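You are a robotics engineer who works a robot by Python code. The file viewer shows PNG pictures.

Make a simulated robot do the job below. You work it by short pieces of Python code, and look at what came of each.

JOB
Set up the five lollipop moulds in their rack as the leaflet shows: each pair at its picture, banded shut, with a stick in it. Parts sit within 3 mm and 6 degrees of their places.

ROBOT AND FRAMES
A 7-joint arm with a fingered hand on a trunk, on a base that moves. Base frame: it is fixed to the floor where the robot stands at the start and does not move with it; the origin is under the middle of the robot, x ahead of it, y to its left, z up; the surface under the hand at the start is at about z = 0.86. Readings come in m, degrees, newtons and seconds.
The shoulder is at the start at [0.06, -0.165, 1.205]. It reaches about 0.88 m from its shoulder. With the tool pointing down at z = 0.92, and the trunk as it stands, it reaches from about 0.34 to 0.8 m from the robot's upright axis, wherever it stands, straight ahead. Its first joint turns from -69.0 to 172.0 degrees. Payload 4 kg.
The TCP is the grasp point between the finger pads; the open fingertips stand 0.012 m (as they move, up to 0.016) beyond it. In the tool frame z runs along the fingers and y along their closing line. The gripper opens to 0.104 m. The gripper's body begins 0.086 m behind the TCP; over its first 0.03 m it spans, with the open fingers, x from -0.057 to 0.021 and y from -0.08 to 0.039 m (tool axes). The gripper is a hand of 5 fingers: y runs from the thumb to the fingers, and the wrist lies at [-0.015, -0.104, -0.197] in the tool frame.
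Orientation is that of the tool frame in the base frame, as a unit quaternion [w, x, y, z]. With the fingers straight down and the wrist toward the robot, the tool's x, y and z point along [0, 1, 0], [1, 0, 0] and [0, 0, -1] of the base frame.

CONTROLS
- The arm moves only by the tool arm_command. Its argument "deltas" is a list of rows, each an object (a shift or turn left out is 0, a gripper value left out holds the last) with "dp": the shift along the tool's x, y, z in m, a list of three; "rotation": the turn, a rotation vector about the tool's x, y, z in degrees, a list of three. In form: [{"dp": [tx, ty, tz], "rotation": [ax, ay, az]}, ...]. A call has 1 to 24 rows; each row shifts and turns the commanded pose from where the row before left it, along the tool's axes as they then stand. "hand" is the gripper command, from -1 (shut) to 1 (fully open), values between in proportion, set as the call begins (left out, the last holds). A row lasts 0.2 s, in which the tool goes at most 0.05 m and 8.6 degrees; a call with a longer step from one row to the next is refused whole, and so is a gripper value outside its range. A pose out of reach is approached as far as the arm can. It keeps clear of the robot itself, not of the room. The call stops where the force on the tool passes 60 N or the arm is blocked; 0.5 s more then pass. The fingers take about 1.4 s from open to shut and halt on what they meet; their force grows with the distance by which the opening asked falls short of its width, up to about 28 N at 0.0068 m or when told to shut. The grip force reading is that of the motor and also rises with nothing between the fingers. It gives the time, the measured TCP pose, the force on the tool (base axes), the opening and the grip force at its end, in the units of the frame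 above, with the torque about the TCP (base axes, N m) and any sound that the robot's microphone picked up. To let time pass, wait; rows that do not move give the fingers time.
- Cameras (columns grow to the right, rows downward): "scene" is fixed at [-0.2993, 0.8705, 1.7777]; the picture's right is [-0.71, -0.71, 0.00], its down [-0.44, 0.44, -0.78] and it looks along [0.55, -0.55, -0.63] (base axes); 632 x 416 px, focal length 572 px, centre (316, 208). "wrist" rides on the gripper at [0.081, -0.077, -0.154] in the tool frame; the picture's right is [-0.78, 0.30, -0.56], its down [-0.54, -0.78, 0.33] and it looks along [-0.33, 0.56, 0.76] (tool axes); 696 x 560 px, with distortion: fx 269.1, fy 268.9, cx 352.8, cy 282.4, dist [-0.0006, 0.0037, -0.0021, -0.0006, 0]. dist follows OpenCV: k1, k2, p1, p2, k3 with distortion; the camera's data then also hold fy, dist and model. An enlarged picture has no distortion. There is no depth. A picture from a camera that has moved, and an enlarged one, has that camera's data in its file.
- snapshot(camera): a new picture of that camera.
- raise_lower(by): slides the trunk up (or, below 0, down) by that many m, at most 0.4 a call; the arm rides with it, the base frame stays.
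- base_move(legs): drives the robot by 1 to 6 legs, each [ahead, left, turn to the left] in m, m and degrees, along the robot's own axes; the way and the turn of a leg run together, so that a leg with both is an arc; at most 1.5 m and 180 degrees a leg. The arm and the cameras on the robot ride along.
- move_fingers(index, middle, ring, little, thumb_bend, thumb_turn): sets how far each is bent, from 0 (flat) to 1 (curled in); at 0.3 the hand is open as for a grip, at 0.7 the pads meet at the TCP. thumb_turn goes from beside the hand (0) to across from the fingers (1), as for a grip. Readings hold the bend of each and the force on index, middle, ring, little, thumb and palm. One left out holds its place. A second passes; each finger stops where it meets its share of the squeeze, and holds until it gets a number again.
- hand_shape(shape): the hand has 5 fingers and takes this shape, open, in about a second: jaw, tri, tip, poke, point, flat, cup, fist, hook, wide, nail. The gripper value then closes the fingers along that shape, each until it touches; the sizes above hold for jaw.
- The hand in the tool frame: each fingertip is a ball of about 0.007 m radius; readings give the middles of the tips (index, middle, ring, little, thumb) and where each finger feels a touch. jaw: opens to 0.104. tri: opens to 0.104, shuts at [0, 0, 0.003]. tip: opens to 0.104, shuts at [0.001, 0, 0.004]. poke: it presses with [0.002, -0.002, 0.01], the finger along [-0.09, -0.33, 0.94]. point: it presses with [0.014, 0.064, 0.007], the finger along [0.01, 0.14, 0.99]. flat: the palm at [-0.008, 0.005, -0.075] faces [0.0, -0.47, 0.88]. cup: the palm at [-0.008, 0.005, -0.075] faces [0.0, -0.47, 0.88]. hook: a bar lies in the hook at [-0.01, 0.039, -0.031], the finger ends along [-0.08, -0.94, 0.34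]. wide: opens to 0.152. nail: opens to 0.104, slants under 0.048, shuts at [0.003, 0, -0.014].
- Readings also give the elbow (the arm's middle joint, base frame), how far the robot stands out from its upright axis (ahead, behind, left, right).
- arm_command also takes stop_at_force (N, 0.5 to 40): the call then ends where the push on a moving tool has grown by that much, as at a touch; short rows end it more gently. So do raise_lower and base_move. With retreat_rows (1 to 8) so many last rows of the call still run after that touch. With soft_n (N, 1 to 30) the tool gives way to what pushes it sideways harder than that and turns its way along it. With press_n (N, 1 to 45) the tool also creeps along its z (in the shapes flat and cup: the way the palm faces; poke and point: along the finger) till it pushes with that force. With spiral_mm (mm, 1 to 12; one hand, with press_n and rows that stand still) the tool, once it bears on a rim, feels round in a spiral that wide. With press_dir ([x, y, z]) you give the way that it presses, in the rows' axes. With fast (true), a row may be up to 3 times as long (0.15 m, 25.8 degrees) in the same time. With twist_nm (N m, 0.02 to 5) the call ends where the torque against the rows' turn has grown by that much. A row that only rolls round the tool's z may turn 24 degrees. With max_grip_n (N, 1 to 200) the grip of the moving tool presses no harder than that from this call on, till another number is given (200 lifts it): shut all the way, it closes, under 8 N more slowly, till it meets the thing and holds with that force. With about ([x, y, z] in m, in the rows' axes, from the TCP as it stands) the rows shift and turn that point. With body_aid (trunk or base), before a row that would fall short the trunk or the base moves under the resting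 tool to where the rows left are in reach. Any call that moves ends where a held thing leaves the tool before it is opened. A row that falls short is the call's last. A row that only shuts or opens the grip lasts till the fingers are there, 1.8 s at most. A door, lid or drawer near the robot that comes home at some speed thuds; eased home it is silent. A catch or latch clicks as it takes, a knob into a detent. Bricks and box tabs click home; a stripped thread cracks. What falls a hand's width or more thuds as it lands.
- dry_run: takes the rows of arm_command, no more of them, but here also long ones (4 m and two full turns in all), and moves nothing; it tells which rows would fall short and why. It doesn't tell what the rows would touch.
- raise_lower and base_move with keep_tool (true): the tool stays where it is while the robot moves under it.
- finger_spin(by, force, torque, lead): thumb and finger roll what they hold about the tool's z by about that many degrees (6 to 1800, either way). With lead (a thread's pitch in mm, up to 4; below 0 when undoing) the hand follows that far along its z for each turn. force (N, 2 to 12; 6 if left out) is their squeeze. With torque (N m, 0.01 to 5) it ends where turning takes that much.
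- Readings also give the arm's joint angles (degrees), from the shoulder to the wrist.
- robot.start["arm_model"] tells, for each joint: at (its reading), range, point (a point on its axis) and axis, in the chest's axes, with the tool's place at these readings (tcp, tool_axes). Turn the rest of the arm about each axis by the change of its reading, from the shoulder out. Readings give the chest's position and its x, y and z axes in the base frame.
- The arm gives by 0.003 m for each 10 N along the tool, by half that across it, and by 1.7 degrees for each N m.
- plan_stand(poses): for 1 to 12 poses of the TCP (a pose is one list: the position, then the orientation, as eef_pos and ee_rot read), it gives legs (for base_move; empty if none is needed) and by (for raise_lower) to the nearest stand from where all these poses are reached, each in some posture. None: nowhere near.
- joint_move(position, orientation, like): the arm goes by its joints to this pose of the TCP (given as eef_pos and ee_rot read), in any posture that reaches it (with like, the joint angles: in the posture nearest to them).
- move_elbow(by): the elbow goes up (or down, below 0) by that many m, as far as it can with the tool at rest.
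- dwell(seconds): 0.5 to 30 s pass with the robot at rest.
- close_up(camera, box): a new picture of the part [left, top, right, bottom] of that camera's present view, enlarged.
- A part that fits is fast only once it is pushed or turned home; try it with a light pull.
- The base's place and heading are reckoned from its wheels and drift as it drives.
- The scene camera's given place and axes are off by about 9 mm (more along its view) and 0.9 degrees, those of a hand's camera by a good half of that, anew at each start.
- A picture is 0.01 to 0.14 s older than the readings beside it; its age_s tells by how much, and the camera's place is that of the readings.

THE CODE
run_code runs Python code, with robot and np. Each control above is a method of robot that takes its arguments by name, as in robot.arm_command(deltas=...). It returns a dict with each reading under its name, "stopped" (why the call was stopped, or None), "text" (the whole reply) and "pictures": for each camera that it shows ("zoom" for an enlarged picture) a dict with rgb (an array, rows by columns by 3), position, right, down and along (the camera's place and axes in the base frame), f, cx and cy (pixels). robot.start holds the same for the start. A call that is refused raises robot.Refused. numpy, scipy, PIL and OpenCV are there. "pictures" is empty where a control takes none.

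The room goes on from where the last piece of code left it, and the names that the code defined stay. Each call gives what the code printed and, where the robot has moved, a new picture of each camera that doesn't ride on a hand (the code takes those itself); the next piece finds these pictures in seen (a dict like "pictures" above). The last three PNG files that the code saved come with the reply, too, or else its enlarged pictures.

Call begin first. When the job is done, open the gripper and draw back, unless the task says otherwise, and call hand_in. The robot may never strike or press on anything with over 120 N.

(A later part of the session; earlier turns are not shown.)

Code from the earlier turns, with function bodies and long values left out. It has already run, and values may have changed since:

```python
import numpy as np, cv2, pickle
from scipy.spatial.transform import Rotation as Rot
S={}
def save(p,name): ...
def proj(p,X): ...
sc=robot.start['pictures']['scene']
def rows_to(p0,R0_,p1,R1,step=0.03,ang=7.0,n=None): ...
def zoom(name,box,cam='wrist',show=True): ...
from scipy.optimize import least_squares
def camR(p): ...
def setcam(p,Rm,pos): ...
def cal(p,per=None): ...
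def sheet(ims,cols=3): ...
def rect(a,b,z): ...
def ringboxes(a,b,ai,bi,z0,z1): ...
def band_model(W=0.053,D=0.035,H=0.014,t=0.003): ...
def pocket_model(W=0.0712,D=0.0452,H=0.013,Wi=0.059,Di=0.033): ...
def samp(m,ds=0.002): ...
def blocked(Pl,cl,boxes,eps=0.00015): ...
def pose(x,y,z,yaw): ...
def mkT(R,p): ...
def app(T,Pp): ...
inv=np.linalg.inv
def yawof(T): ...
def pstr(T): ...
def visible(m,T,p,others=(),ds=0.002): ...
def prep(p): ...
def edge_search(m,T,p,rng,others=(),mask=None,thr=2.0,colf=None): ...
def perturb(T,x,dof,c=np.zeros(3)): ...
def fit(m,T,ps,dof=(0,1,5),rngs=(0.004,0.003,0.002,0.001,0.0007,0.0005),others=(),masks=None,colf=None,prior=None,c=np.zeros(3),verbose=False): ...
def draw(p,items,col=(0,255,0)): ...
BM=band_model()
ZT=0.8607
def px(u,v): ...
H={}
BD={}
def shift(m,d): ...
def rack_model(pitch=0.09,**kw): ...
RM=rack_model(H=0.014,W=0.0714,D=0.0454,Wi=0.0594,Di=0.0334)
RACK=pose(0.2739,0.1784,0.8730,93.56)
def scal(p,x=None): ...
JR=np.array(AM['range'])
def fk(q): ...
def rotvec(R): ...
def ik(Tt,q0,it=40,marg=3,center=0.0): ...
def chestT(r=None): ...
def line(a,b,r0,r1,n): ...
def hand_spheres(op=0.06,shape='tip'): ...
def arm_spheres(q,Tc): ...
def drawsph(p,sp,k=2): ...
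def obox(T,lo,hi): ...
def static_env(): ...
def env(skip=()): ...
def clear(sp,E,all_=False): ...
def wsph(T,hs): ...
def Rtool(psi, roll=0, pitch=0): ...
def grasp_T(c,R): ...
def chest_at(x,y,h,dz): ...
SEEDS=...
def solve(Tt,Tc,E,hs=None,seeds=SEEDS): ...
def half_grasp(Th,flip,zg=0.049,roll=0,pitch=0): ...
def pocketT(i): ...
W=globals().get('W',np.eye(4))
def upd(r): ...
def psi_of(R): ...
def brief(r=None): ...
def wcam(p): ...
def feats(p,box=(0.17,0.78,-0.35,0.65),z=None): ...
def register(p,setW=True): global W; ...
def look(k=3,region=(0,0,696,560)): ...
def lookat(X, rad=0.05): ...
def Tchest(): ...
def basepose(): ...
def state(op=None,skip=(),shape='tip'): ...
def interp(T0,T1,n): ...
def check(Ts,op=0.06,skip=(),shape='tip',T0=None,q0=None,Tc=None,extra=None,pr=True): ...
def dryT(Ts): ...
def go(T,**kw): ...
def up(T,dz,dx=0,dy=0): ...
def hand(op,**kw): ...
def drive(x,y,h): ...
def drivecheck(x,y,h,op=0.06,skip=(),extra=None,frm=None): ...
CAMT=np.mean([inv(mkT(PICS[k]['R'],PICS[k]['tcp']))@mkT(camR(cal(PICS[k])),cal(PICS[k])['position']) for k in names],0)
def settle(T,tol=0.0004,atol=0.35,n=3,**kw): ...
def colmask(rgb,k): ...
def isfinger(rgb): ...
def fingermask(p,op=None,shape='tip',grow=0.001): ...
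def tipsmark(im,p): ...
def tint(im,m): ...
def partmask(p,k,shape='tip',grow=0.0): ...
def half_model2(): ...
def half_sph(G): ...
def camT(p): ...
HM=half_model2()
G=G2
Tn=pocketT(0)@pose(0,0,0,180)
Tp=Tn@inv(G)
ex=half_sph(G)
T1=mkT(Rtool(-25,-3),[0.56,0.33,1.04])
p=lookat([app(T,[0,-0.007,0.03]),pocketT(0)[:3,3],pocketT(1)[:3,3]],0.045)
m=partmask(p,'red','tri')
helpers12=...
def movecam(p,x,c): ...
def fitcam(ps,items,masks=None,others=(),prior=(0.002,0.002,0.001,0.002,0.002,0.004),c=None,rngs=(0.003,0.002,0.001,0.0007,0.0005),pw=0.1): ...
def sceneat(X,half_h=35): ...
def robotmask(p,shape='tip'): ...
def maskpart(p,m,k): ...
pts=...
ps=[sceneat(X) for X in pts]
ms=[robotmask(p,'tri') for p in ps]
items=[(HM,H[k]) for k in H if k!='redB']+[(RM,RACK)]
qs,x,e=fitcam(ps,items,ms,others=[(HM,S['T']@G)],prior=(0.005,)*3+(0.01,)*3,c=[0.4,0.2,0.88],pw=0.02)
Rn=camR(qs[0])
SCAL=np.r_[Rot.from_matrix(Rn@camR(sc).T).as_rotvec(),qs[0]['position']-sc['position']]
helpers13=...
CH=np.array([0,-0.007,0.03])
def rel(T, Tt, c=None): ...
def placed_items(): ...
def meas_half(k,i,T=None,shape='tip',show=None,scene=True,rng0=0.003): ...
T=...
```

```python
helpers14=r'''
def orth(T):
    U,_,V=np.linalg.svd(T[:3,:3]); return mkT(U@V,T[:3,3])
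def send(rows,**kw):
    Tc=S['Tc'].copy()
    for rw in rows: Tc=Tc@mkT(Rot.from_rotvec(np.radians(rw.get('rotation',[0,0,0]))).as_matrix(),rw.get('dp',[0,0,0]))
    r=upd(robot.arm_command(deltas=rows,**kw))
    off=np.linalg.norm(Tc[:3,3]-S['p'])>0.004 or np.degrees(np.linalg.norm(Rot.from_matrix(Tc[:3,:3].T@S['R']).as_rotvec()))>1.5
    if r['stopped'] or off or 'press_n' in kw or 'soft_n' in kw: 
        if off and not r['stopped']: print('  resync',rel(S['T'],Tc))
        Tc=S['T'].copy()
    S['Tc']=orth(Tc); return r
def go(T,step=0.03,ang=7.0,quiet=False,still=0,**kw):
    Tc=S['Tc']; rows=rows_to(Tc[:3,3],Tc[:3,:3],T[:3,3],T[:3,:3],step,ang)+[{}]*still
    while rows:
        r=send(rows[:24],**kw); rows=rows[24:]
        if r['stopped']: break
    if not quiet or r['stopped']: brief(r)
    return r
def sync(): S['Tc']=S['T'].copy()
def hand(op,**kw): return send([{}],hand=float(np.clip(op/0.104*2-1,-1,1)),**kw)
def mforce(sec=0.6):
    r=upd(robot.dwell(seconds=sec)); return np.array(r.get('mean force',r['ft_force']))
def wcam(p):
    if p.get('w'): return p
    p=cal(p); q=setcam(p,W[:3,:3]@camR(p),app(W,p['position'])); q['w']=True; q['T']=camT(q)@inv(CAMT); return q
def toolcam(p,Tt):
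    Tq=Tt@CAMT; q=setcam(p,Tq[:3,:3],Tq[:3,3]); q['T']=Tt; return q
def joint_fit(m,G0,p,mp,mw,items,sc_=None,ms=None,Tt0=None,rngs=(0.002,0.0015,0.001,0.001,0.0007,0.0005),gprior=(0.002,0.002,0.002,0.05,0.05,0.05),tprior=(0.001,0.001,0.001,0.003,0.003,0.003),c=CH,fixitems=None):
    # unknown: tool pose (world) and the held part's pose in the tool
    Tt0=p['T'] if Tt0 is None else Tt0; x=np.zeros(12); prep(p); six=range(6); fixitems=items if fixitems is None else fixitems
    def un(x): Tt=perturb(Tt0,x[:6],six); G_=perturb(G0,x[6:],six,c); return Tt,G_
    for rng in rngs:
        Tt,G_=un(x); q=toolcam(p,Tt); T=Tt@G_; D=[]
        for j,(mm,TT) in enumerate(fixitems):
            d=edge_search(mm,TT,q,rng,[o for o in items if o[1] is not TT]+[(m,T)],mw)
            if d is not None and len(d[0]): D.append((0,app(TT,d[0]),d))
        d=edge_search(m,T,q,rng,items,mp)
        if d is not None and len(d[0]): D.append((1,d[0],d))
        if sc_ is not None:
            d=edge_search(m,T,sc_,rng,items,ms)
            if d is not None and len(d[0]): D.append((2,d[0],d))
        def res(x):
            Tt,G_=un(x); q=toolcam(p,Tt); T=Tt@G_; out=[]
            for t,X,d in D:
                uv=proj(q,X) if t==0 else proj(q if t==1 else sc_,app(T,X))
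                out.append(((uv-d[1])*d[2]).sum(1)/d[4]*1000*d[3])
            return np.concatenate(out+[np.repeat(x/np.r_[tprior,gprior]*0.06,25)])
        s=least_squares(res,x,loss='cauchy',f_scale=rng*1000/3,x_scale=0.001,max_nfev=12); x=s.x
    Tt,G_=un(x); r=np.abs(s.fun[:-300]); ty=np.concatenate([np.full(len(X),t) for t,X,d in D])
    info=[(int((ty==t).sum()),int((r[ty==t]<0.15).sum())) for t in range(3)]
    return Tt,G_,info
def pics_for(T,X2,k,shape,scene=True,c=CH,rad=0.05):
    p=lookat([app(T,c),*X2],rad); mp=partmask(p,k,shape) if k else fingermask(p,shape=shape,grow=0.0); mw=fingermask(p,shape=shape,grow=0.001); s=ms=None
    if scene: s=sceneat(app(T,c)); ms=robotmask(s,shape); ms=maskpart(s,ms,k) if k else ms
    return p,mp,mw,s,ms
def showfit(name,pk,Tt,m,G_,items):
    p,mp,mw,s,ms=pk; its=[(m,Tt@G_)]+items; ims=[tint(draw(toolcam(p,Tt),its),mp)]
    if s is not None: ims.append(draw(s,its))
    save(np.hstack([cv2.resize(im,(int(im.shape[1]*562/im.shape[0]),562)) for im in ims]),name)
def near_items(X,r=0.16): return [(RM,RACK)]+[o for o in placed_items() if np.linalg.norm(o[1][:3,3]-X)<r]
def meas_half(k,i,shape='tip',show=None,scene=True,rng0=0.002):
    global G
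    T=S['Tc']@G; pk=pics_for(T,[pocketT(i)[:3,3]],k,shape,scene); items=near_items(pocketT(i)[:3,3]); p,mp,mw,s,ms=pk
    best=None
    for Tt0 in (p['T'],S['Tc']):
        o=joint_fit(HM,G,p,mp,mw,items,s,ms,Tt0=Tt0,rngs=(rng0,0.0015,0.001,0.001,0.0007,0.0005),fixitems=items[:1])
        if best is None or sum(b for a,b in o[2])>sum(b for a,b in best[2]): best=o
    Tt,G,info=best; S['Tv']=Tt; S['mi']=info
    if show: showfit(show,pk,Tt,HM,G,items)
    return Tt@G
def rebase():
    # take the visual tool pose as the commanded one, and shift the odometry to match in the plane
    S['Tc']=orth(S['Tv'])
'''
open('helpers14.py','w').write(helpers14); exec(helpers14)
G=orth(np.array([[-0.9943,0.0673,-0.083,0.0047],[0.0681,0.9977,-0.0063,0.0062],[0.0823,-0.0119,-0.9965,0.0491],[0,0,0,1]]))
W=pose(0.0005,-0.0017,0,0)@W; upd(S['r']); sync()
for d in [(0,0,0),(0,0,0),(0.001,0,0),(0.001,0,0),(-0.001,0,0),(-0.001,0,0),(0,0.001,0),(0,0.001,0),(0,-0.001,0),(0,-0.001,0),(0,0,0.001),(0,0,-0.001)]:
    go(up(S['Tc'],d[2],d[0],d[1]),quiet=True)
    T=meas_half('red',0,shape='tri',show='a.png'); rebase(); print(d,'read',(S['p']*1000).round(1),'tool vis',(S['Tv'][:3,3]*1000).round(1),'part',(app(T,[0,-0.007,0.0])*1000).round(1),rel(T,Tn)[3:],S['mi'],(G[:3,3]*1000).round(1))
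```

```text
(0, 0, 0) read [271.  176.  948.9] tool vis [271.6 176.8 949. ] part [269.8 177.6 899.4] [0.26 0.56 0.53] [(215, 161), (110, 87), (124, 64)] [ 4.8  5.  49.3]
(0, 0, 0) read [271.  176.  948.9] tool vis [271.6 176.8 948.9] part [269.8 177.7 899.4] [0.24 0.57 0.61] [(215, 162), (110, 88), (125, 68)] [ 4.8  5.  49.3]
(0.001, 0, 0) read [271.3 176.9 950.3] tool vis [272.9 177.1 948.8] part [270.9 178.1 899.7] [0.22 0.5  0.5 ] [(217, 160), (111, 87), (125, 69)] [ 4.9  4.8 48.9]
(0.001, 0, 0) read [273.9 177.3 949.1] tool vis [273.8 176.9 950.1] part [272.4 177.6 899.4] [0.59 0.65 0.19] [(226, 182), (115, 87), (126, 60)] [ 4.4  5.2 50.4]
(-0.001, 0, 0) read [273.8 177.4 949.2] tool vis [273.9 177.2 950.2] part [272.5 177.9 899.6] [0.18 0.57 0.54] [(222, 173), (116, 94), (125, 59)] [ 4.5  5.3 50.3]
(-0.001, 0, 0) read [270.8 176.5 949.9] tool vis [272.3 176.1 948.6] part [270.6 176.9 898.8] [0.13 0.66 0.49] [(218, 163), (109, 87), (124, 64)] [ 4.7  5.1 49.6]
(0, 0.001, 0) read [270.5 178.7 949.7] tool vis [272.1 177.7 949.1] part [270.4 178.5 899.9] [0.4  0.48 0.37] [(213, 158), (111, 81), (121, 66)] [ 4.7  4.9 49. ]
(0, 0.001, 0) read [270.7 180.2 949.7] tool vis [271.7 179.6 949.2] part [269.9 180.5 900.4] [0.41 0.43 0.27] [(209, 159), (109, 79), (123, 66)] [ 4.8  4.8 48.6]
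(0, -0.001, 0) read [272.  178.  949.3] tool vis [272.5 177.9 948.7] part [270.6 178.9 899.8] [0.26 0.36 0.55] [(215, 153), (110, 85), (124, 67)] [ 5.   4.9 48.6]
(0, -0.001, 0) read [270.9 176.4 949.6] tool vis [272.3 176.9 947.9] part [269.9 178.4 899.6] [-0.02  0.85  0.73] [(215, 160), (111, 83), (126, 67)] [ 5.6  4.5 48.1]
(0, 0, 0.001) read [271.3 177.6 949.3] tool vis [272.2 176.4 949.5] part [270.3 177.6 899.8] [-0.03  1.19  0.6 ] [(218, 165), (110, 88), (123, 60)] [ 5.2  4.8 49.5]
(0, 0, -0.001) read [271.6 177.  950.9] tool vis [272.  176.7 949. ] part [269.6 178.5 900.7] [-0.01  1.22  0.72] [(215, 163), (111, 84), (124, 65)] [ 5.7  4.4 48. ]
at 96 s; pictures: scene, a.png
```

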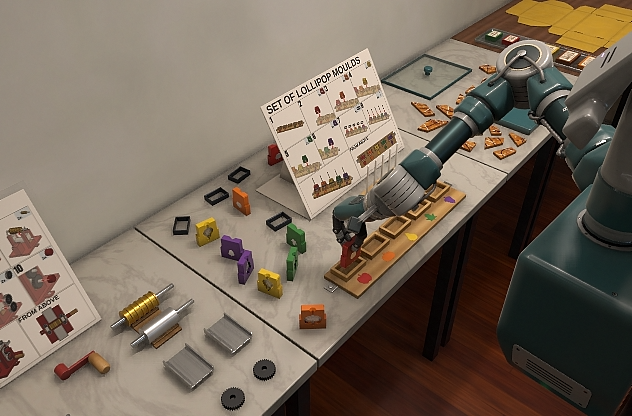

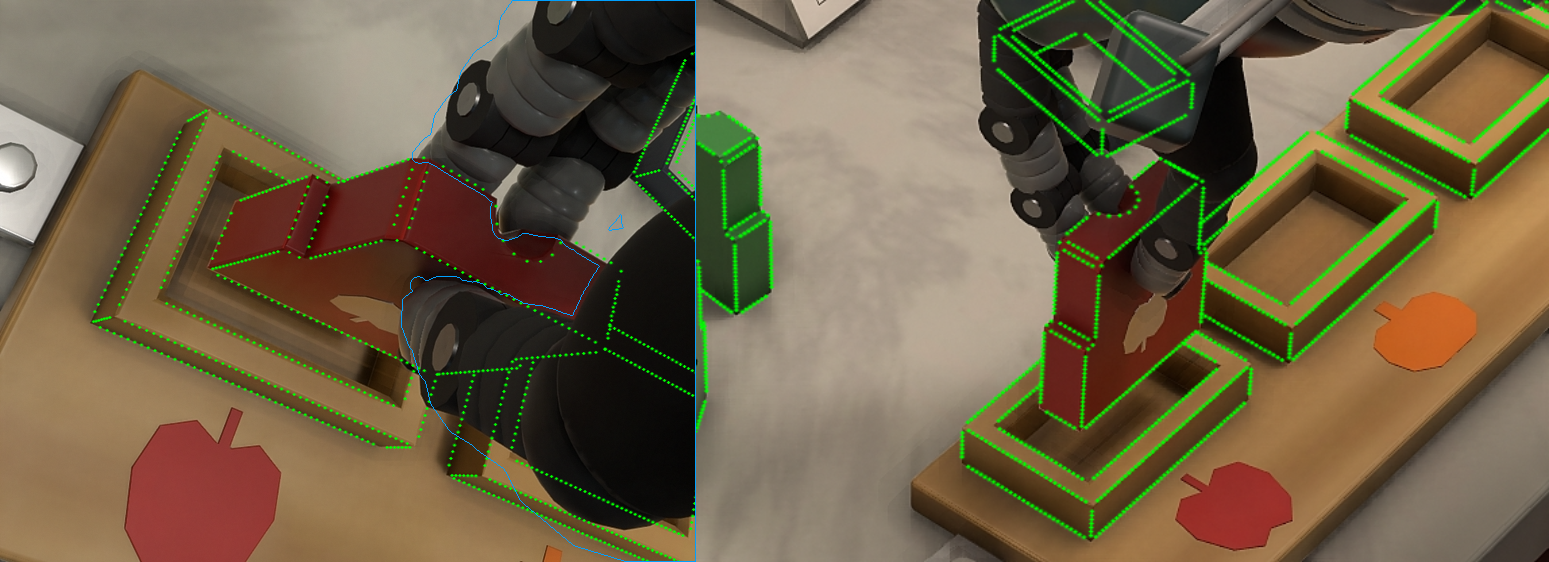

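```python
for dx in (0,0.01,0.02,-0.02):
    s=sceneat(pocketT(0)[:3,3]+[dx,dx*0.7,0.04]); T_,e=fit(RM,RACK,[s],masks=[robotmask(s,'tri')],others=[(HM,S['Tc']@G)],dof=(0,1),rngs=(0.001,0.0007,0.0005)); print(rel(T_,RACK),e,s['position'],s['f'],s['cx'],s['cy'])
# near half: first 3 mm off its wall, down to 4 mm over the rim
tgt=Tn@pose(0,0.003,0.018,0)
go(tgt@inv(G),step=0.005); T=meas_half('red',0,shape='tri'); rebase(); print(rel(T,tgt),S['mi'])
go(tgt@inv(G),step=0.005); T=meas_half('red',0,shape='tri'); rebase(); print(rel(T,tgt),S['mi'])
tgt=Tn@pose(0,0.003,0.004,0)
go(tgt@inv(G),step=0.004,stop_at_force=3); T=meas_half('red',0,shape='tri',show='a.png'); rebase(); print(rel(T,tgt),S['mi'],mforce())
```

```text
[0.06 0.08 0.   0.   0.   0.  ] (508, 0.092) [-0.302   0.8667  1.7828] 3375.4 124.0 -69.6
[0.06 0.09 0.   0.   0.   0.  ] (473, 0.091) [-0.302   0.8667  1.7828] 3396.2 155.5 -71.3
[0.1  0.08 0.   0.   0.   0.  ] (451, 0.097) [-0.302   0.8667  1.7828] 3375.4 189.0 -63.7
[0.1  0.08 0.   0.   0.   0.  ] (560, 0.089) [-0.302   0.8667  1.7828] 3396.2 54.5 -77.3
t 97.3 p [272.3 176.5 940.4] psi -0.6 z [ 0.013 -0.093 -0.996] F [0.6, 0.4, -0.6] open 0.0079 ff [8.4, 2.0, 0.0, 0.0, 10.4, 0.0]  
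[ 1.04  1.13 -1.05 -0.02  0.06  0.02] [(203, 166), (110, 90), (124, 87)]
t 97.8 p [268.8 177.5 940.6] psi -0.6 z [ 0.013 -0.093 -0.996] F [-0.1, -0.2, -0.1] open 0.0079 ff [8.1, 2.4, 0.0, 0.0, 10.4, 0.1]  
[ 0.59 -0.84 -0.85 -0.19  0.28  0.86] [(203, 171), (111, 91), (123, 76)]
t 99.1 p [270.3 179.8 927. ] psi -1.5 z [ 0.014 -0.095 -0.995] F [-0.2, 0.3, -0.8] open 0.0079 ff [8.1, 2.4, 0.0, 0.1, 10.4, 0.0]  
[-0.58  0.31  0.36  0.2  -0.37  0.53] [(180, 151), (103, 79), (111, 59)] [ 0.17 -0.42 -0.94]
at 100 s; pictures: scene, a.png
```

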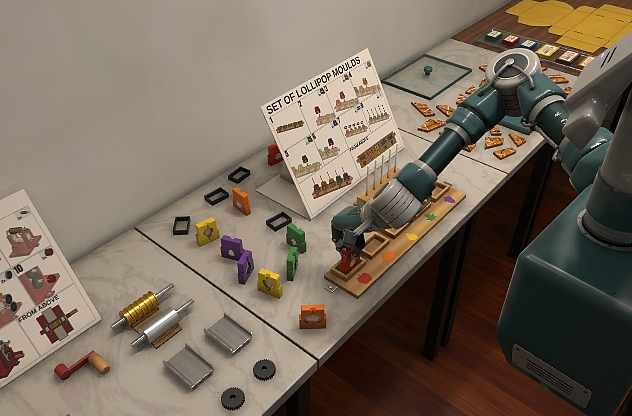

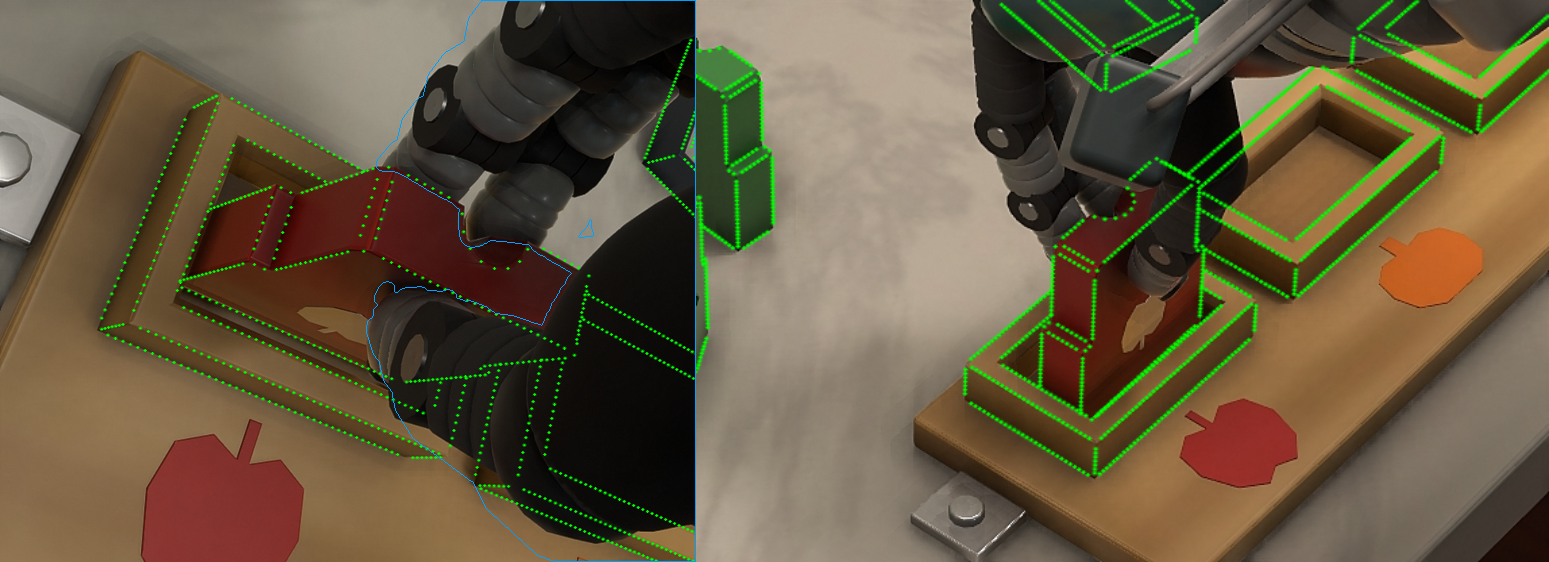

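```python
tgt=Tn@pose(0,-0.0008,0.002,0)
go(tgt@inv(G),step=0.002); T=meas_half('red',0,shape='tri'); rebase(); print(rel(T,Tn),S['mi'],mforce())
go(up(S['Tc'],-0.005),step=0.001,stop_at_force=2); T=meas_half('red',0,shape='tri',show='a.png'); rebase(); print(rel(T,Tn),S['mi'],mforce())
```

```text
t 100.6 p [267.4 178.2 925.9] psi -2.0 z [ 0.008 -0.089 -0.996] F [-0.9, 0.2, -0.9] open 0.0079 ff [8.0, 2.5, 0.0, 0.0, 10.3, 0.1]  
[-0.3  -0.09  1.76  0.38 -0.26  0.75] [(170, 127), (82, 59), (85, 48)] [ 0.35  0.21 -1.36]
t 102.8 p [266.5 176.3 923.3] psi -2.1 z [ 0.005 -0.089 -0.996] F [0.4, 1.0, -1.7] open 0.0079 ff [8.2, 2.5, 0.0, 0.0, 10.6, 0.1] STOP stopped in row 5: the force on the tool changed by as much as was asked; the commanded pose now lies on the row's line, as far along as the tool got 
[ 0.3  -0.2   0.03  0.12 -0.39  0.77] [(169, 126), (82, 59), (81, 49)] [ 0.14 -0.01 -0.93]
at 103 s; pictures: scene, a.png
```

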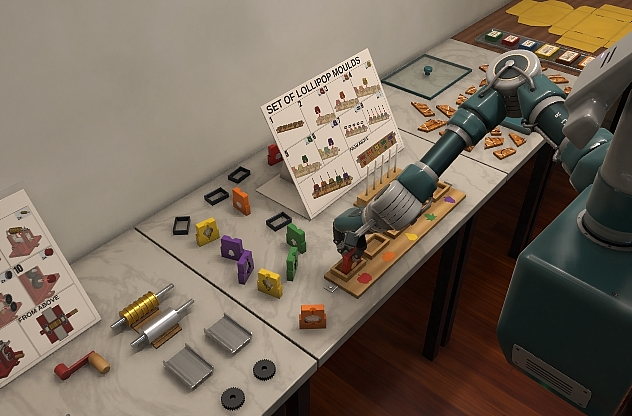

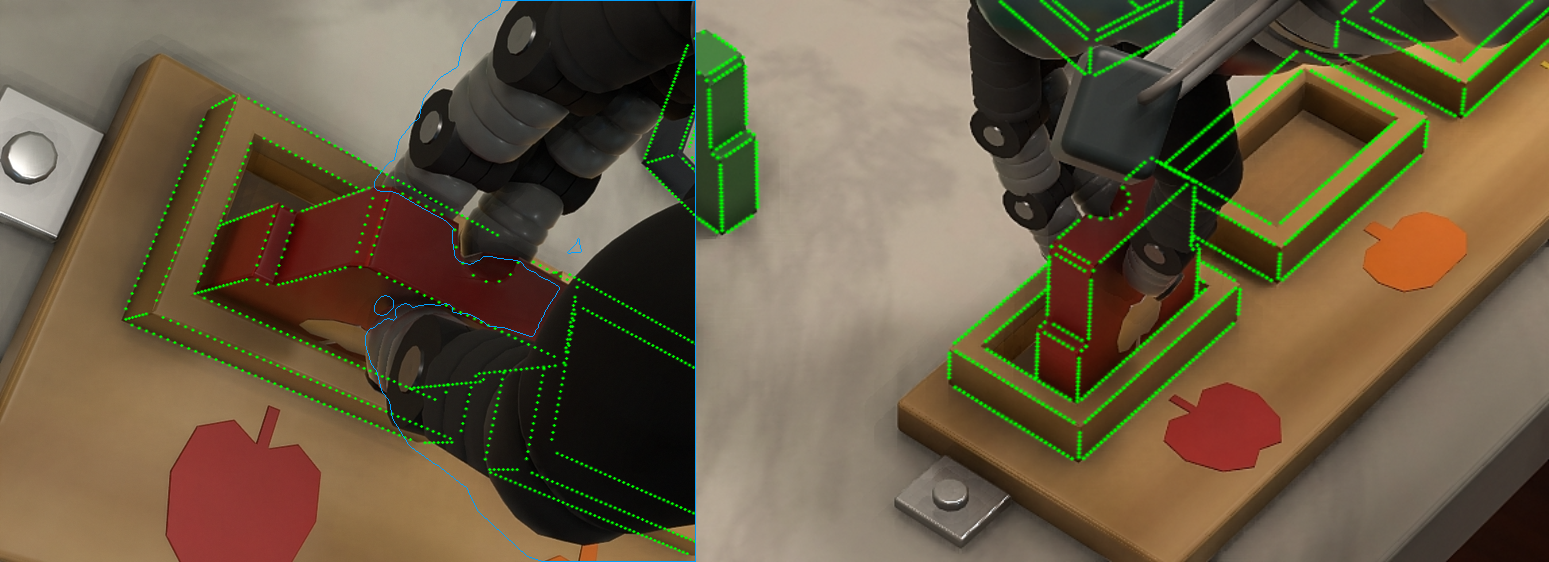

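```python
go(up(S['Tc'],0,-0.0007),step=0.001,quiet=True)
hand(0.02); hand(0.036); brief()
go(up(S['Tc'],0.05),step=0.01)
def meas_placed(k,T,show=None,shape='tip',dof=range(6),m=None,scene=True,rng0=0.002):
    m=HM if m is None else m
    X=app(T,CH if m is HM else [0,0,0.007]); items=[o for o in near_items(X) if np.linalg.norm(o[1]-T)>1e-9]
    p=lookat([X],0.07); mw=fingermask(p,shape=shape,grow=0.001)
    if X[0]<0.33 and X[1]<0.25: (p,),x,e0=fitcam([p],items[:1],[mw],others=items[1:]+[(m,T)],c=X,prior=(0.001,0.001,0.001,0.003,0.003,0.003),pw=0.06,rngs=(0.002,0.0015,0.001,0.0007,0.0005))
    ps=[p]; ms=[mw]
    if scene: s=sceneat(X); ps.append(s); ms.append(robotmask(s,shape))
    T,e=fit(m,T,ps,masks=ms,dof=dof,others=items,rngs=(rng0,0.0015,0.001,0.0007,0.0005),c=CH,prior=(0.003,0.003,0.001)+(0.05,)*3)
    if show: save(np.hstack([cv2.resize(im,(int(im.shape[1]*562/im.shape[0]),562)) for im in [draw(q,[(m,T)]+items) for q in ps]]),show)
    S['mi']=e; return T
T=meas_placed('red',Tn,'a.png',shape='tri'); print(rel(T,Tn),S['mi']); H['redA']=T
```

```text
t 106.3 p [265.8 178.  922.8] psi -2.1 z [ 0.007 -0.088 -0.996] F [-0.1, -0.4, -0.9] open 0.0321 ff [0.0, 0.1, 0.0, 0.0, 0.0, 0.1]  
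t 107.8 p [265.1 180.3 973.1] psi -2.1 z [ 0.005 -0.086 -0.996] F [0.4, 0.6, 0.7] open 0.0321 ff [0.0, 0.0, 0.1, 0.0, 0.0, 0.0]  
[-0.51 -0.34 -0.99 -0.45  0.76  0.75] (385, 0.054)
at 108 s; pictures: scene, a.png
```

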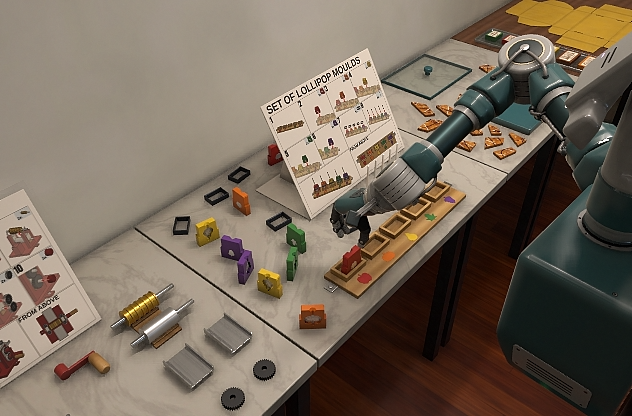

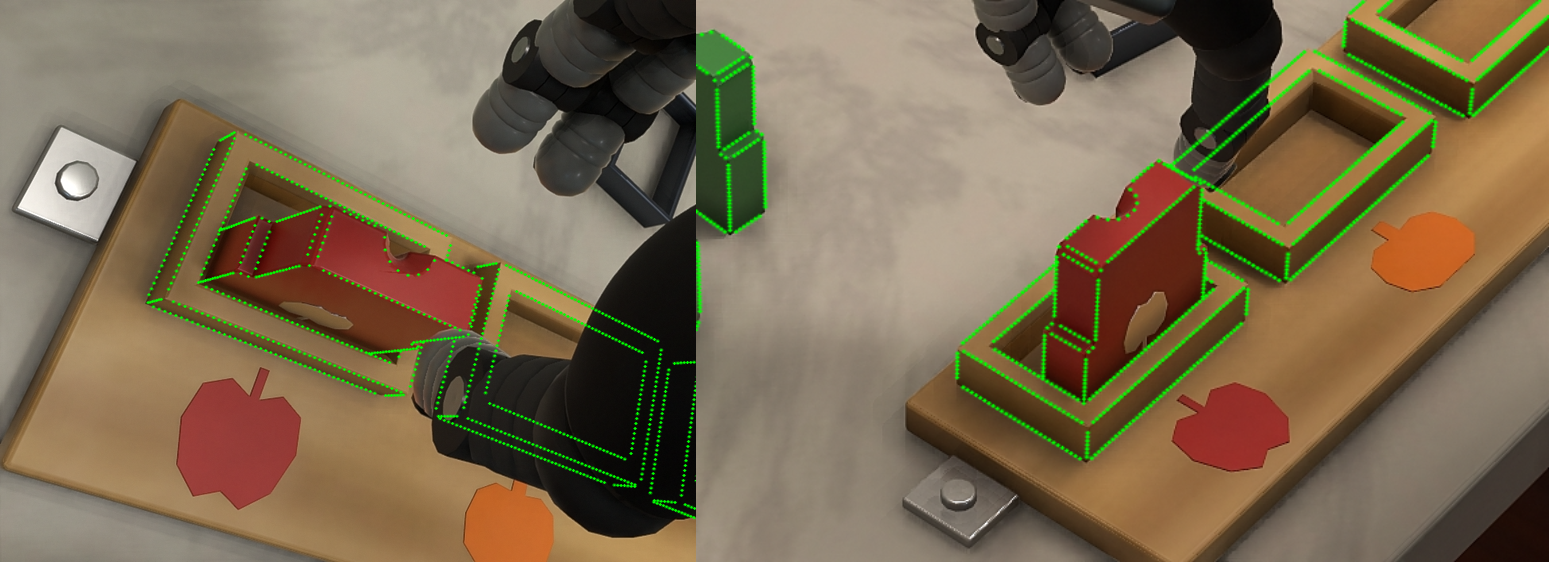

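```python
E=env(['redB']); hs=hand_spheres(0.032,'tri'); res=[]
c=app(H['redB'],[-0.010,-0.007,0.046])
for dps in (0,-4,-8,-12):
    for roll in range(-65,-34,5):
        for pitch in range(-8,13,4):
            Tt=grasp_T(c,Rtool(-3.7+dps,roll,pitch)); sp=wsph(Tt,hs)
            cf=clear(sp[:30],E); cb=clear(sp[30:],E)
            res.append((dps,roll,pitch,round(cf[0]*1000),cf[1],round(cb[0]*1000),cb[1],Tt))
res.sort(key=lambda r:-min(r[3]*2,r[5])+0.3*np.hypot(r[0],r[2]))
for r in res[:10]: print(r[:7])
out=[]
for r in res[:4]:
  for st in [(x,y,h,dz) for x in (-0.03,) for y in (0.45,0.55,0.62) for h in (0,20,40,60) for dz in (-0.05,0.05,0.15)]:
    Tc=chest_at(*st)
    for sd in ([86,40,-110,50,-120,60,-130],[30,40,20,50,-30,-56,0]):
        q,e=ik(inv(Tc)@r[7],sd,it=24,center=0.3)
        if e<1e-3:
            cl=clear(arm_spheres(q,Tc)[2:],E); m=np.minimum(q-JR[:,0],JR[:,1]-q).min(); out.append((round(min(cl[0]/0.04,m/20),2),r[:3],st,round(cl[0]*1000),cl[1],q.round()))
out.sort(key=lambda o:-o[0])
for o in out[:12]: print(o)
print()
for o in [o for o in out if o[5][2]<-60][:10]: print(o)
```

```text
(-4, -50, 4, 12, 'wall', 14, 'orB')
(0, -50, 8, 11, 'wall', 14, 'wall')
(-8, -50, 0, 12, 'wall', 12, 'orB')
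(-12, -45, 0, 10, 'wall', 13, 'wall')
(-8, -45, 4, 10, 'wall', 12, 'wall')
(0, -45, 8, 12, 'wall', 11, 'leaf')
(-12, -50, 0, 9, 'wall', 12, 'wall')
(-8, -50, 4, 9, 'wall', 11, 'wall')
(-4, -45, 4, 12, 'wall', 10, 'leaf')
(-8, -45, 0, 12, 'wall', 10, 'leaf')
(np.float64(0.72), (-8, -50, 0), (-0.03, 0.62, 60, -0.05), 29, 'leaf', array([-40.,  68., 105.,  17.,  -6., -35., -26.]))
(np.float64(0.64), (-8, -50, 0), (-0.03, 0.62, 40, -0.05), 26, 'leaf', array([ 11.,  65.,  45.,  36.,  -7., -48., -19.]))
(np.float64(0.62), (0, -50, 8), (-0.03, 0.55, 60, -0.05), 25, 'leaf', array([-23.,  57.,  94.,  46., -10., -55., -31.]))
(np.float64(0.62), (-8, -50, 0), (-0.03, 0.62, 20, -0.05), 25, 'leaf', array([ 53.,  48.,  13.,  30., -23., -47., -18.]))
(np.float64(0.61), (-4, -50, 4), (-0.03, 0.62, 40, -0.05), 24, 'leaf', array([ 13.,  66.,  43.,  33.,  -5., -48., -23.]))
(np.float64(0.6), (-8, -50, 0), (-0.03, 0.55, 60, 0.05), 24, 'leaf', array([-23.,  54.,  82.,  35., -14., -40., -11.]))
(np.float64(0.59), (-4, -50, 4), (-0.03, 0.55, 60, -0.05), 23, 'yelA', array([-23.,  56.,  94.,  48., -11., -54., -29.]))
(np.float64(0.59), (0, -50, 8), (-0.03, 0.62, 40, -0.05), 24, 'leaf', array([ 16.,  67.,  40.,  31.,  -4., -48., -26.]))
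(np.float64(0.58), (-4, -50, 4), (-0.03, 0.62, 20, -0.05), 23, 'leaf', array([ 56.,  48.,  12.,  27., -22., -47., -21.]))
(np.float64(0.56), (-4, -50, 4), (-0.03, 0.55, 60, 0.05), 23, 'leaf', array([-23.,  55.,  82.,  33., -11., -41., -14.]))
(np.float64(0.56), (0, -50, 8), (-0.03, 0.62, 20, -0.05), 22, 'leaf', array([ 59.,  49.,  10.,  23., -22., -47., -24.]))
(np.float64(0.54), (0, -50, 8), (-0.03, 0.55, 60, 0.05), 22, 'leaf', array([-23.,  57.,  82.,  31., -10., -41., -17.]))

(np.float64(0.46), (-8, -50, 0), (-0.03, 0.62, 40, -0.05), 19, 'leaf', array([  69.,   90., -104.,   36., -125.,   36., -163.]))
(np.float64(0.42), (-8, -50, 0), (-0.03, 0.45, 60, 0.15), 17, 'leaf', array([  20.,   80., -112.,   40., -117.,   28., -104.]))
(np.float64(0.41), (-8, -50, 0), (-0.03, 0.55, 60, -0.05), 16, 'leaf', array([  64.,  112., -120.,   49., -121.,   33., -145.]))
(np.float64(0.39), (-8, -50, 0), (-0.03, 0.62, 20, -0.05), 17, 'leaf', array([  84.,   63., -115.,   30., -127.,   40., -164.]))
(np.float64(0.38), (-4, -50, 4), (-0.03, 0.45, 60, 0.15), 15, 'leaf', array([  19.,   80., -112.,   39., -112.,   27., -111.]))
(np.float64(0.38), (-4, -50, 4), (-0.03, 0.55, 60, -0.05), 15, 'leaf', array([  64.,  111., -119.,   48., -116.,   33., -152.]))
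(np.float64(0.36), (0, -50, 8), (-0.03, 0.45, 60, 0.15), 14, 'leaf', array([  19.,   79., -111.,   37., -107.,   26., -118.]))
(np.float64(0.36), (0, -50, 8), (-0.03, 0.55, 60, -0.05), 14, 'leaf', array([  65.,  111., -119.,   46., -111.,   33., -159.]))
(np.float64(0.3), (-8, -50, 0), (-0.03, 0.55, 40, 0.05), 12, 'leaf', array([  58.,   83., -108.,   43., -134.,   38., -135.]))
(np.float64(0.3), (-12, -45, 0), (-0.03, 0.55, 60, 0.05), 12, 'leaf', array([ 125.,  114., -140.,   30., -141.,   37., -160.]))
at 108 s; pictures: none, as the robot has not moved
```

```python
E=env(['redB','orB']); hs=hand_spheres(0.032,'tri'); res=[]
for dps in (0,-4,-8,-12):
    for roll in range(-75,-44,5):
        for pitch in range(-8,13,4):
            Tt=grasp_T(c,Rtool(-3.7+dps,roll,pitch)); sp=wsph(Tt,hs)
            cf=clear(sp[:30],E); cb=clear(sp[30:],E)
            res.append((dps,roll,pitch,round(cf[0]*1000),cf[1],round(cb[0]*1000),cb[1],Tt))
res.sort(key=lambda r:-min(r[3]*2,r[5])+0.3*np.hypot(r[0],r[2]))
for r in res[:10]: print(r[:7])
out=[]
for r in res[:4]:
  for st in [(x,y,h,dz) for x in (-0.03,) for y in (0.45,0.55,0.62) for h in (0,20,40,60) for dz in (-0.1,0.0,0.1)]:
    Tc=chest_at(*st)
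    for sd in ([86,40,-110,50,-120,60,-130],[30,40,20,50,-30,-56,0]):
        q,e=ik(inv(Tc)@r[7],sd,it=24,center=0.3)
        if e<1e-3:
            cl=clear(arm_spheres(q,Tc)[2:],E); m=np.minimum(q-JR[:,0],JR[:,1]-q).min(); out.append((round(min(cl[0]/0.04,m/20),2),r[:3],st,round(cl[0]*1000),cl[1],int(cl[2]),q.round()))
out.sort(key=lambda o:-o[0])
for o in out[:12]: print(o)
print()
for o in [o for o in out if o[6][2]<-60][:10]: print(o)
```

```text
(0, -60, 0, 16, 'wall', 24, 'wall')
(-4, -60, -4, 16, 'wall', 25, 'wall')
(-8, -60, -8, 16, 'wall', 23, 'table')
(-4, -55, 0, 14, 'wall', 20, 'wall')
(-8, -55, -4, 14, 'wall', 21, 'wall')
(0, -60, 4, 13, 'wall', 19, 'wall')
(0, -55, 4, 14, 'wall', 19, 'wall')
(-4, -60, 0, 13, 'wall', 19, 'wall')
(-12, -55, -8, 14, 'wall', 22, 'wall')
(-8, -60, -4, 13, 'wall', 20, 'wall')
(np.float64(0.9), (-8, -60, -8), (-0.03, 0.55, 60, 0.1), 36, 'leaf', 15, array([   2.,   76., -118.,   29., -126.,   20.,  -85.]))
(np.float64(0.89), (-8, -60, -8), (-0.03, 0.62, 60, 0.0), 36, 'leaf', 15, array([-32.,  57.,  90.,  26., -17., -23., -14.]))
(np.float64(0.88), (-8, -60, -8), (-0.03, 0.55, 60, 0.1), 35, 'leaf', 13, array([-21.,  50.,  71.,  29., -37., -26.,  14.]))
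(np.float64(0.88), (-8, -60, -8), (-0.03, 0.62, 60, -0.1), 35, 'leaf', 13, array([  68.,  114., -127.,   42., -137.,   23., -139.]))
(np.float64(0.87), (-8, -60, -8), (-0.03, 0.62, 40, 0.0), 35, 'leaf', 13, array([ -1.,  58.,  45.,  40., -17., -35.,  -8.]))
(np.float64(0.86), (-4, -60, -4), (-0.03, 0.55, 60, 0.1), 34, 'leaf', 15, array([   3.,   76., -119.,   28., -123.,   18.,  -89.]))
(np.float64(0.86), (-4, -60, -4), (-0.03, 0.62, 60, -0.1), 34, 'leaf', 13, array([  67.,  113., -127.,   41., -130.,   22., -144.]))
(np.float64(0.86), (-4, -60, -4), (-0.03, 0.62, 60, 0.0), 34, 'leaf', 15, array([-33.,  58.,  90.,  25., -14., -24., -18.]))
(np.float64(0.85), (-8, -60, -8), (-0.03, 0.62, 20, 0.0), 34, 'leaf', 13, array([ 38.,  46.,  12.,  36., -30., -36.,  -8.]))
(np.float64(0.84), (-4, -60, -4), (-0.03, 0.55, 60, 0.1), 33, 'leaf', 13, array([-22.,  50.,  71.,  29., -33., -26.,   9.]))
(np.float64(0.83), (0, -60, 0), (-0.03, 0.55, 60, 0.1), 33, 'leaf', 15, array([   3.,   76., -120.,   28., -120.,   16.,  -93.]))
(np.float64(0.83), (0, -60, 0), (-0.03, 0.62, 60, -0.1), 33, 'leaf', 15, array([  65.,  113., -128.,   40., -123.,   21., -150.]))

(np.float64(0.9), (-8, -60, -8), (-0.03, 0.55, 60, 0.1), 36, 'leaf', 15, array([   2.,   76., -118.,   29., -126.,   20.,  -85.]))
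(np.float64(0.88), (-8, -60, -8), (-0.03, 0.62, 60, -0.1), 35, 'leaf', 13, array([  68.,  114., -127.,   42., -137.,   23., -139.]))
(np.float64(0.86), (-4, -60, -4), (-0.03, 0.55, 60, 0.1), 34, 'leaf', 15, array([   3.,   76., -119.,   28., -123.,   18.,  -89.]))
(np.float64(0.86), (-4, -60, -4), (-0.03, 0.62, 60, -0.1), 34, 'leaf', 13, array([  67.,  113., -127.,   41., -130.,   22., -144.]))
(np.float64(0.83), (0, -60, 0), (-0.03, 0.55, 60, 0.1), 33, 'leaf', 15, array([   3.,   76., -120.,   28., -120.,   16.,  -93.]))
(np.float64(0.83), (0, -60, 0), (-0.03, 0.62, 60, -0.1), 33, 'leaf', 15, array([  65.,  113., -128.,   40., -123.,   21., -150.]))
(np.float64(0.72), (-4, -60, -4), (-0.03, 0.62, 40, 0.0), 29, 'leaf', 13, array([  55.,   87., -110.,   40., -147.,   30., -131.]))
(np.float64(0.69), (0, -60, 0), (-0.03, 0.62, 40, 0.0), 28, 'leaf', 13, array([  56.,   87., -110.,   39., -143.,   29., -137.]))
(np.float64(0.69), (-8, -60, -8), (-0.03, 0.62, 0, -0.1), 28, 'leaf', 13, array([  89.,   37., -124.,   29., -136.,   38., -158.]))
(np.float64(0.69), (-8, -60, -8), (-0.03, 0.62, 40, 0.0), 30, 'leaf', 13, array([  55.,   87., -110.,   40., -150.,   31., -126.]))
at 108 s; pictures: none, as the robot has not moved
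```

```python
go(up(S['Tc'],0.07))
T1=mkT(Rtool(-20,0),[0.30,0.17,1.06]); check([T1]); go(T1)
upd(robot.hand_shape(shape='tip')); hand(0.06)
def drv(x,y,h,**kw):
    if drivecheck(x,y,h,**kw)>0.035: drive(x,y,h); sync(); return True
    print('NOT DRIVEN'); return False
drv(-0.25,0.58,0); drv(-0.10,0.58,0); brief(); state()
Ts=pose(0.50,0.245,ZT,178)
To=half_grasp(H['orB'],1,roll=-10); To2=Ts@inv(H['orB'])@To
H['orB_']=Ts; E=env(['redB','orB'])
Tr=grasp_T(app(H['redB'],[-0.010,-0.007,0.046]),Rtool(-7.7,-60,-4))
for st in [(-0.03,0.55,60,0.1),(-0.03,0.58,50,0.05),(-0.03,0.62,40,0.0),(-0.03,0.55,45,0.05),(-0.03,0.6,30,0.0)]:
    Tc=chest_at(*st); q,e=ik(inv(Tc)@Tr,[86,40,-110,50,-120,60,-130],it=30,center=0.3); print(st,round(e,4),q.round(),clear(arm_spheres(q,Tc)[2:],E,True)[:3],clear(wsph(Tr,hand_spheres(0.032,'tri')),E,True)[:3])
    print('   ',solve(To,Tc,E,seeds=SEEDS[:1]),solve(To2,Tc,E,seeds=SEEDS[:1]))
del H['orB_']
print(clear(wsph(To,hand_spheres(0.06)),env(['orB']),True),clear(wsph(To2,hand_spheres(0.06)),env(['orB']),True))
```

```text
t 109.0 p [ 267.7  181.5 1041.7] psi -2.1 z [ 0.005 -0.086 -0.996] F [0.4, 0.0, -0.7] open 0.0321 ff [0.0, 0.1, 0.0, 0.1, 0.0, 0.0]  
  hand 105 redA #10, arm 228 redA, ikerr 0.2 q [ 112.   34. -116.  113. -116.   77.  -77.]
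t 110.2 p [ 299.1  169.5 1060.5] psi -19.8 z [ 0.005 -0.004 -1.   ] F [1.0, 0.2, -0.4] open 0.0321 ff [0.0, 0.0, 0.0, 0.0, 0.1, 0.0]  
drive clearance (np.float64(0.11772089084842292), 'redA', np.int64(10))
base [-0.25   0.581 -0.455] None
drive clearance (np.float64(0.13175318353182416), 'rollers', np.int64(10))
base [-0.103  0.577 -0.355] None
t 117.5 p [ 445.9  498.6 1058.7] psi -20.4 z [ 0.003 -0.005 -1.   ] F [-0.2, -0.2, 0.1] open 0.0604 ff [0.1, 0.0, 0.0, 0.0, 0.0, 0.1]  
q [ 111.8   34.1 -115.3  113.3 -116.2   77.7  -76.2] hand [('rollers', 131, 10), ('puA', 179, 0), ('table', 186, 10)] arm [('rollers', 254, 16), ('puA', 283, 16)]
(-0.03, 0.55, 60, 0.1) 0.0001 [  -2.   76. -110.   28. -126.   19.  -91.] [('leaf', 34, 15), ('wedge6', 55, 16), ('wedge5', 58, 16)] [('wall', 16, 5), ('table', 26, 61), ('b2', 29, 61)]
    (np.float64(0.74), np.float64(0.054), 15, array([  85.,  132., -126.,   86., -129.,   22., -132.])) None
(-0.03, 0.58, 50, 0.05) 0.0 [  25.   86. -108.   39. -143.   27. -106.] [('leaf', 32, 13), ('wedge6', 55, 16), ('wedge5', 58, 16)] [('wall', 16, 5), ('table', 26, 61), ('b2', 29, 61)]
    (np.float64(1.05), np.float64(0.054), 21, array([  82.,  126., -115.,   89., -119.,   28., -144.])) (np.float64(0.35), np.float64(0.107), 7, array([  77.,  140., -117.,  115., -145.,   32., -119.]))
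(-0.03, 0.62, 40, 0.0) 0.0 [  51.   87. -105.   40. -147.   30. -132.] [('leaf', 29, 13), ('wedge6', 55, 16), ('wedge5', 58, 16)] [('wall', 16, 5), ('table', 26, 61), ('b2', 29, 61)]
    (np.float64(0.69), np.float64(0.054), 14, array([  84.,  119., -104.,   88., -110.,   37., -158.])) (np.float64(0.61), np.float64(0.107), 12, array([  80.,  135., -106.,  115., -128.,   39., -139.]))
(-0.03, 0.55, 45, 0.05) 0.0 [  42.   87. -105.   49. -152.   38. -116.] [('leaf', 23, 13), ('wedge6', 55, 16), ('wedge5', 58, 16)] [('wall', 16, 5), ('table', 26, 61), ('b2', 29, 61)]
    (np.float64(1.34), np.float64(0.054), 28, array([  82.,  119., -113.,   94., -127.,   33., -134.])) (np.float64(0.69), np.float64(0.107), 14, array([  83.,  133., -117.,  120., -147.,   42., -118.]))
(-0.03, 0.6, 30, 0.0) 0.0 [  70.   78. -110.   45. -154.   39. -138.] [('leaf', 23, 13), ('wedge6', 55, 16), ('wedge5', 58, 16)] [('wall', 16, 5), ('table', 26, 61), ('b2', 29, 61)]
    (np.float64(1.14), np.float64(0.054), 23, array([  83.,  105., -102.,   91., -117.,   41., -149.])) (np.float64(1.29), np.float64(0.107), 26, array([  82.,  120., -104.,  118., -133.,   46., -132.]))
[('b2', 36, 0), ('table', 40, 10), ('b4', 52, 10), ('leaf', 53, 45)] [('table', 40, 10), ('grB', 41, 10), ('puB', 44, 14), ('yelB', 46, 4)]
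at 118 s; pictures: scene
```

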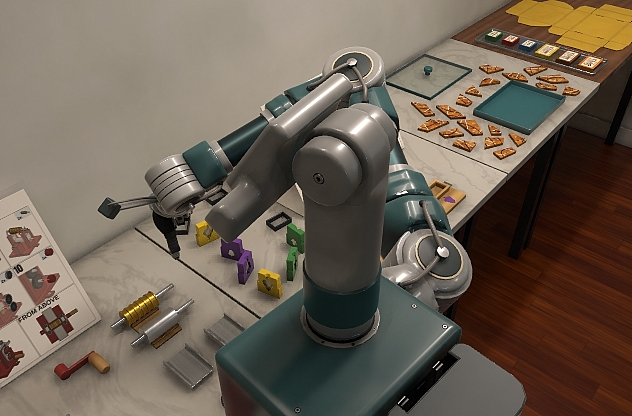

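```python
drv(-0.04,0.56,0)
T1=mkT(Rtool(-15,-5),[0.53,0.33,1.04]); check([T1]); go(T1)
p=register(look()); sync()
helpers15=r'''
def meas_table(k,m=None,D=None,shape='tip',show=None,dof=(0,1,5),rng0=0.003):
    # where the part appears from the wrist camera, in the present readings' frame
    m=HM if m is None else m; D=H if D is None else D; T=D[k]; X=app(T,CH if m is HM else [0,0,0.007])
    p=toolcam(lookat([X],0.055),S['Tc']); mp=partmask(p,k,shape) if m is HM else fingermask(p,shape=shape)
    items=[o for o in near_items(X)[1:] if o[1] is not T]; best=None
    for d in [(0,0),(0.002,0),(-0.002,0),(0,0.002),(0,-0.002)]:
        o=fit(m,up(T,0,*d),[p],masks=[mp],dof=dof,others=items,rngs=(rng0,0.002,0.001,0.0007,0.0005))
        if best is None or o[1][1]/o[1][0]<best[1][1]/best[1][0]: best=o
    if show: save(tipsmark(tint(draw(p,[(m,best[0])]+items),mp),p),show)
    print('  seen',k,rel(best[0],T),best[1]); return best[0]
def inhand(k,m=None,shape='tip',show=None,gp=(0.001,0.003,0.001,0.08,0.08,0.08),rng0=0.003):
    global G
    m=HM if m is None else m; c=np.array([0,-0.007,0.047]) if m is HM else np.array([0,0,0.007])
    p=toolcam(lookat([app(S['Tc']@G,CH if m is HM else c)],0.045),np.eye(4)); mp=partmask(p,k,shape) if m is HM else fingermask(p,shape=shape,grow=-0.001)
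    G2,e=fit(m,G,[p],masks=[mp],dof=range(6),rngs=(rng0,0.002,0.0015,0.001,0.0007,0.0005),c=c,prior=gp)
    print('  in hand moved',rel(G2,G,c),e,'centre',(app(G2,c)*1000).round(1)); G=G2
    if show: save(tipsmark(tint(draw(p,[(m,G)]),mp),p),show)
'''
open('helpers15.py','w').write(helpers15); exec(helpers15)
To=half_grasp(H['orB'],1,roll=-10)
check([up(To,0.06),To],skip=['orB'])
if dryT([up(To,0.06),To]):
    go(up(To,0.035)); state(skip=['orB'])
    Tm=meas_table('orB',show='a.png',dof=(0,1,2,5))
```

```text
drive clearance (np.float64(0.13081828070294693), 'rollers', np.int64(10))
base [-0.038  0.561 -0.455] None
  hand 109 puB #10, arm 228 leaf, ikerr 0.3 q [ 114.   54. -123.  111. -121.   66. -101.]
t 121.2 p [ 528.9  330.5 1040.5] psi -15.1 z [-0.024 -0.081 -0.996] F [0.2, 0.3, -0.6] open 0.0604 ff [0.1, 0.0, 0.1, 0.0, 0.1, 0.0]  
reg 733 / 938 scale 0.9994 dyaw -0.21 shift at centre [-5.  -3.7]
  hand 45 leaf #44, arm 62 leaf, ikerr 0.0 q [ 104.   53. -126.   81. -112.   41. -137.]
  hand 35 b2 #0, arm 53 leaf, ikerr 0.3 q [  97.   50. -127.   77. -118.   35. -131.]
  dry: every row is in reach
t 122.9 p [614.2 199.5 946. ] psi -2.1 z [-0.013 -0.174 -0.985] F [-0.2, -0.5, 0.7] open 0.0604 ff [0.1, 0.1, 0.0, 0.1, 0.0, 0.0]  
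q [  99.9   53.  -124.3   80.5 -115.6   39.6 -135.2] hand [('leaf', 46, 45), ('b2', 64, 0), ('table', 73, 0)] arm [('leaf', 57, 16), ('wedge8', 139, 16)]
  seen orB [ 2.14 -2.33  0.16  0.    0.    0.08] (177, 0.098)
at 123 s; pictures: scene, a.png
```

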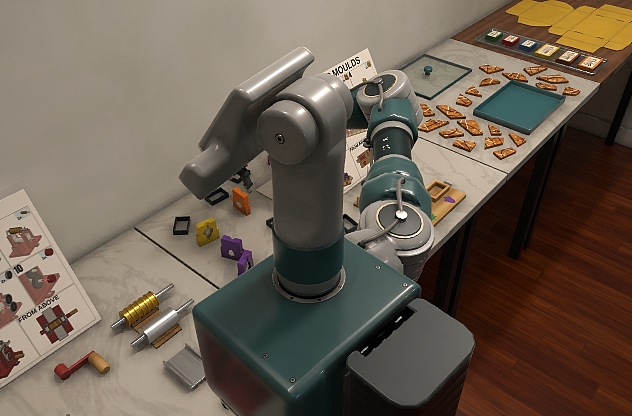

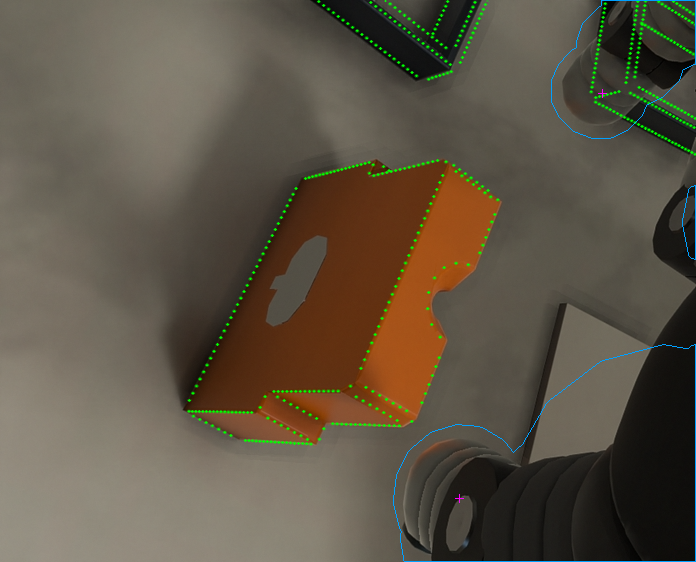

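```python
def fixTc(T,Tm): S['Tc']=orth(T@inv(Tm)@S['Tc'])
fixTc(H['orB'],Tm)
go(To,step=0.006,stop_at_force=4)
Tm=meas_table('orB',dof=(0,1,2,5),show='a.png'); fixTc(H['orB'],Tm); print(rel(S['Tc'],To))
if abs(rel(S['Tc'],To)[0])>0.7:
    go(To,quiet=True); Tm=meas_table('orB',dof=(0,1,2,5),show='a.png'); fixTc(H['orB'],Tm); print(rel(S['Tc'],To))
G=inv(S['Tc'])@H['orB']
r=send([{},{},{}],hand=-1,max_grip_n=12); r=upd(robot.dwell(seconds=0.6)); brief(); print(r['fingertips'],r.get('touch'))
inhand('orB')
go(up(S['Tc'],0.02),step=0.005); inhand('orB',show='b.png')
```

```text
t 124.8 p [610.1 203.7 913.2] psi -2.0 z [-0.006 -0.182 -0.983] F [0.2, -0.4, 0.2] open 0.0604 ff [0.0, 0.0, 0.0, 0.1, 0.1, 0.1]  
  seen orB [-0.28  0.82 -0.23  0.    0.    0.01] (164, 0.076)
[ 0.76 -0.28 -0.37  0.   -0.    0.01]
  seen orB [ 0.73 -0.41  0.65  0.    0.    0.02] (166, 0.066)
[-0.29  0.73  0.71  0.    0.    0.02]
t 127.7 p [612.4 202.9 911.4] psi -2.0 z [-0.006 -0.182 -0.983] F [0.0, -0.3, -0.3] open 0.0398 ff [12.0, 0.0, 0.1, 0.0, 12.1, 0.0]  
[[0.0002, 0.0259, 0.004], [-0.0086, -0.0029, -0.0591], [-0.0248, -0.0049, -0.0651], [-0.0371, -0.0064, -0.0695], [0.0001, -0.0286, 0.003]] [[-0.0002, 0.0222, 0.0039], None, None, None, [-0.0002, -0.024, 0.0034]]
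  in hand moved [ 0.23  0.41 -0.01 -0.69  0.06  0.54] (283, 0.015) centre [ 0.2 -1.   4.3]
t 129.0 p [612.3 202.9 931.3] psi -2.0 z [-0.006 -0.182 -0.983] F [-0.6, -0.7, -1.1] open 0.0398 ff [12.0, 0.0, 0.0, 0.0, 11.9, 0.0]  
  in hand moved [-0.05  0.07 -0.1  -0.05  0.01  0.02] (280, 0.011) centre [ 0.2 -0.9  4.5]
at 129 s; pictures: scene, a.png, b.png
```

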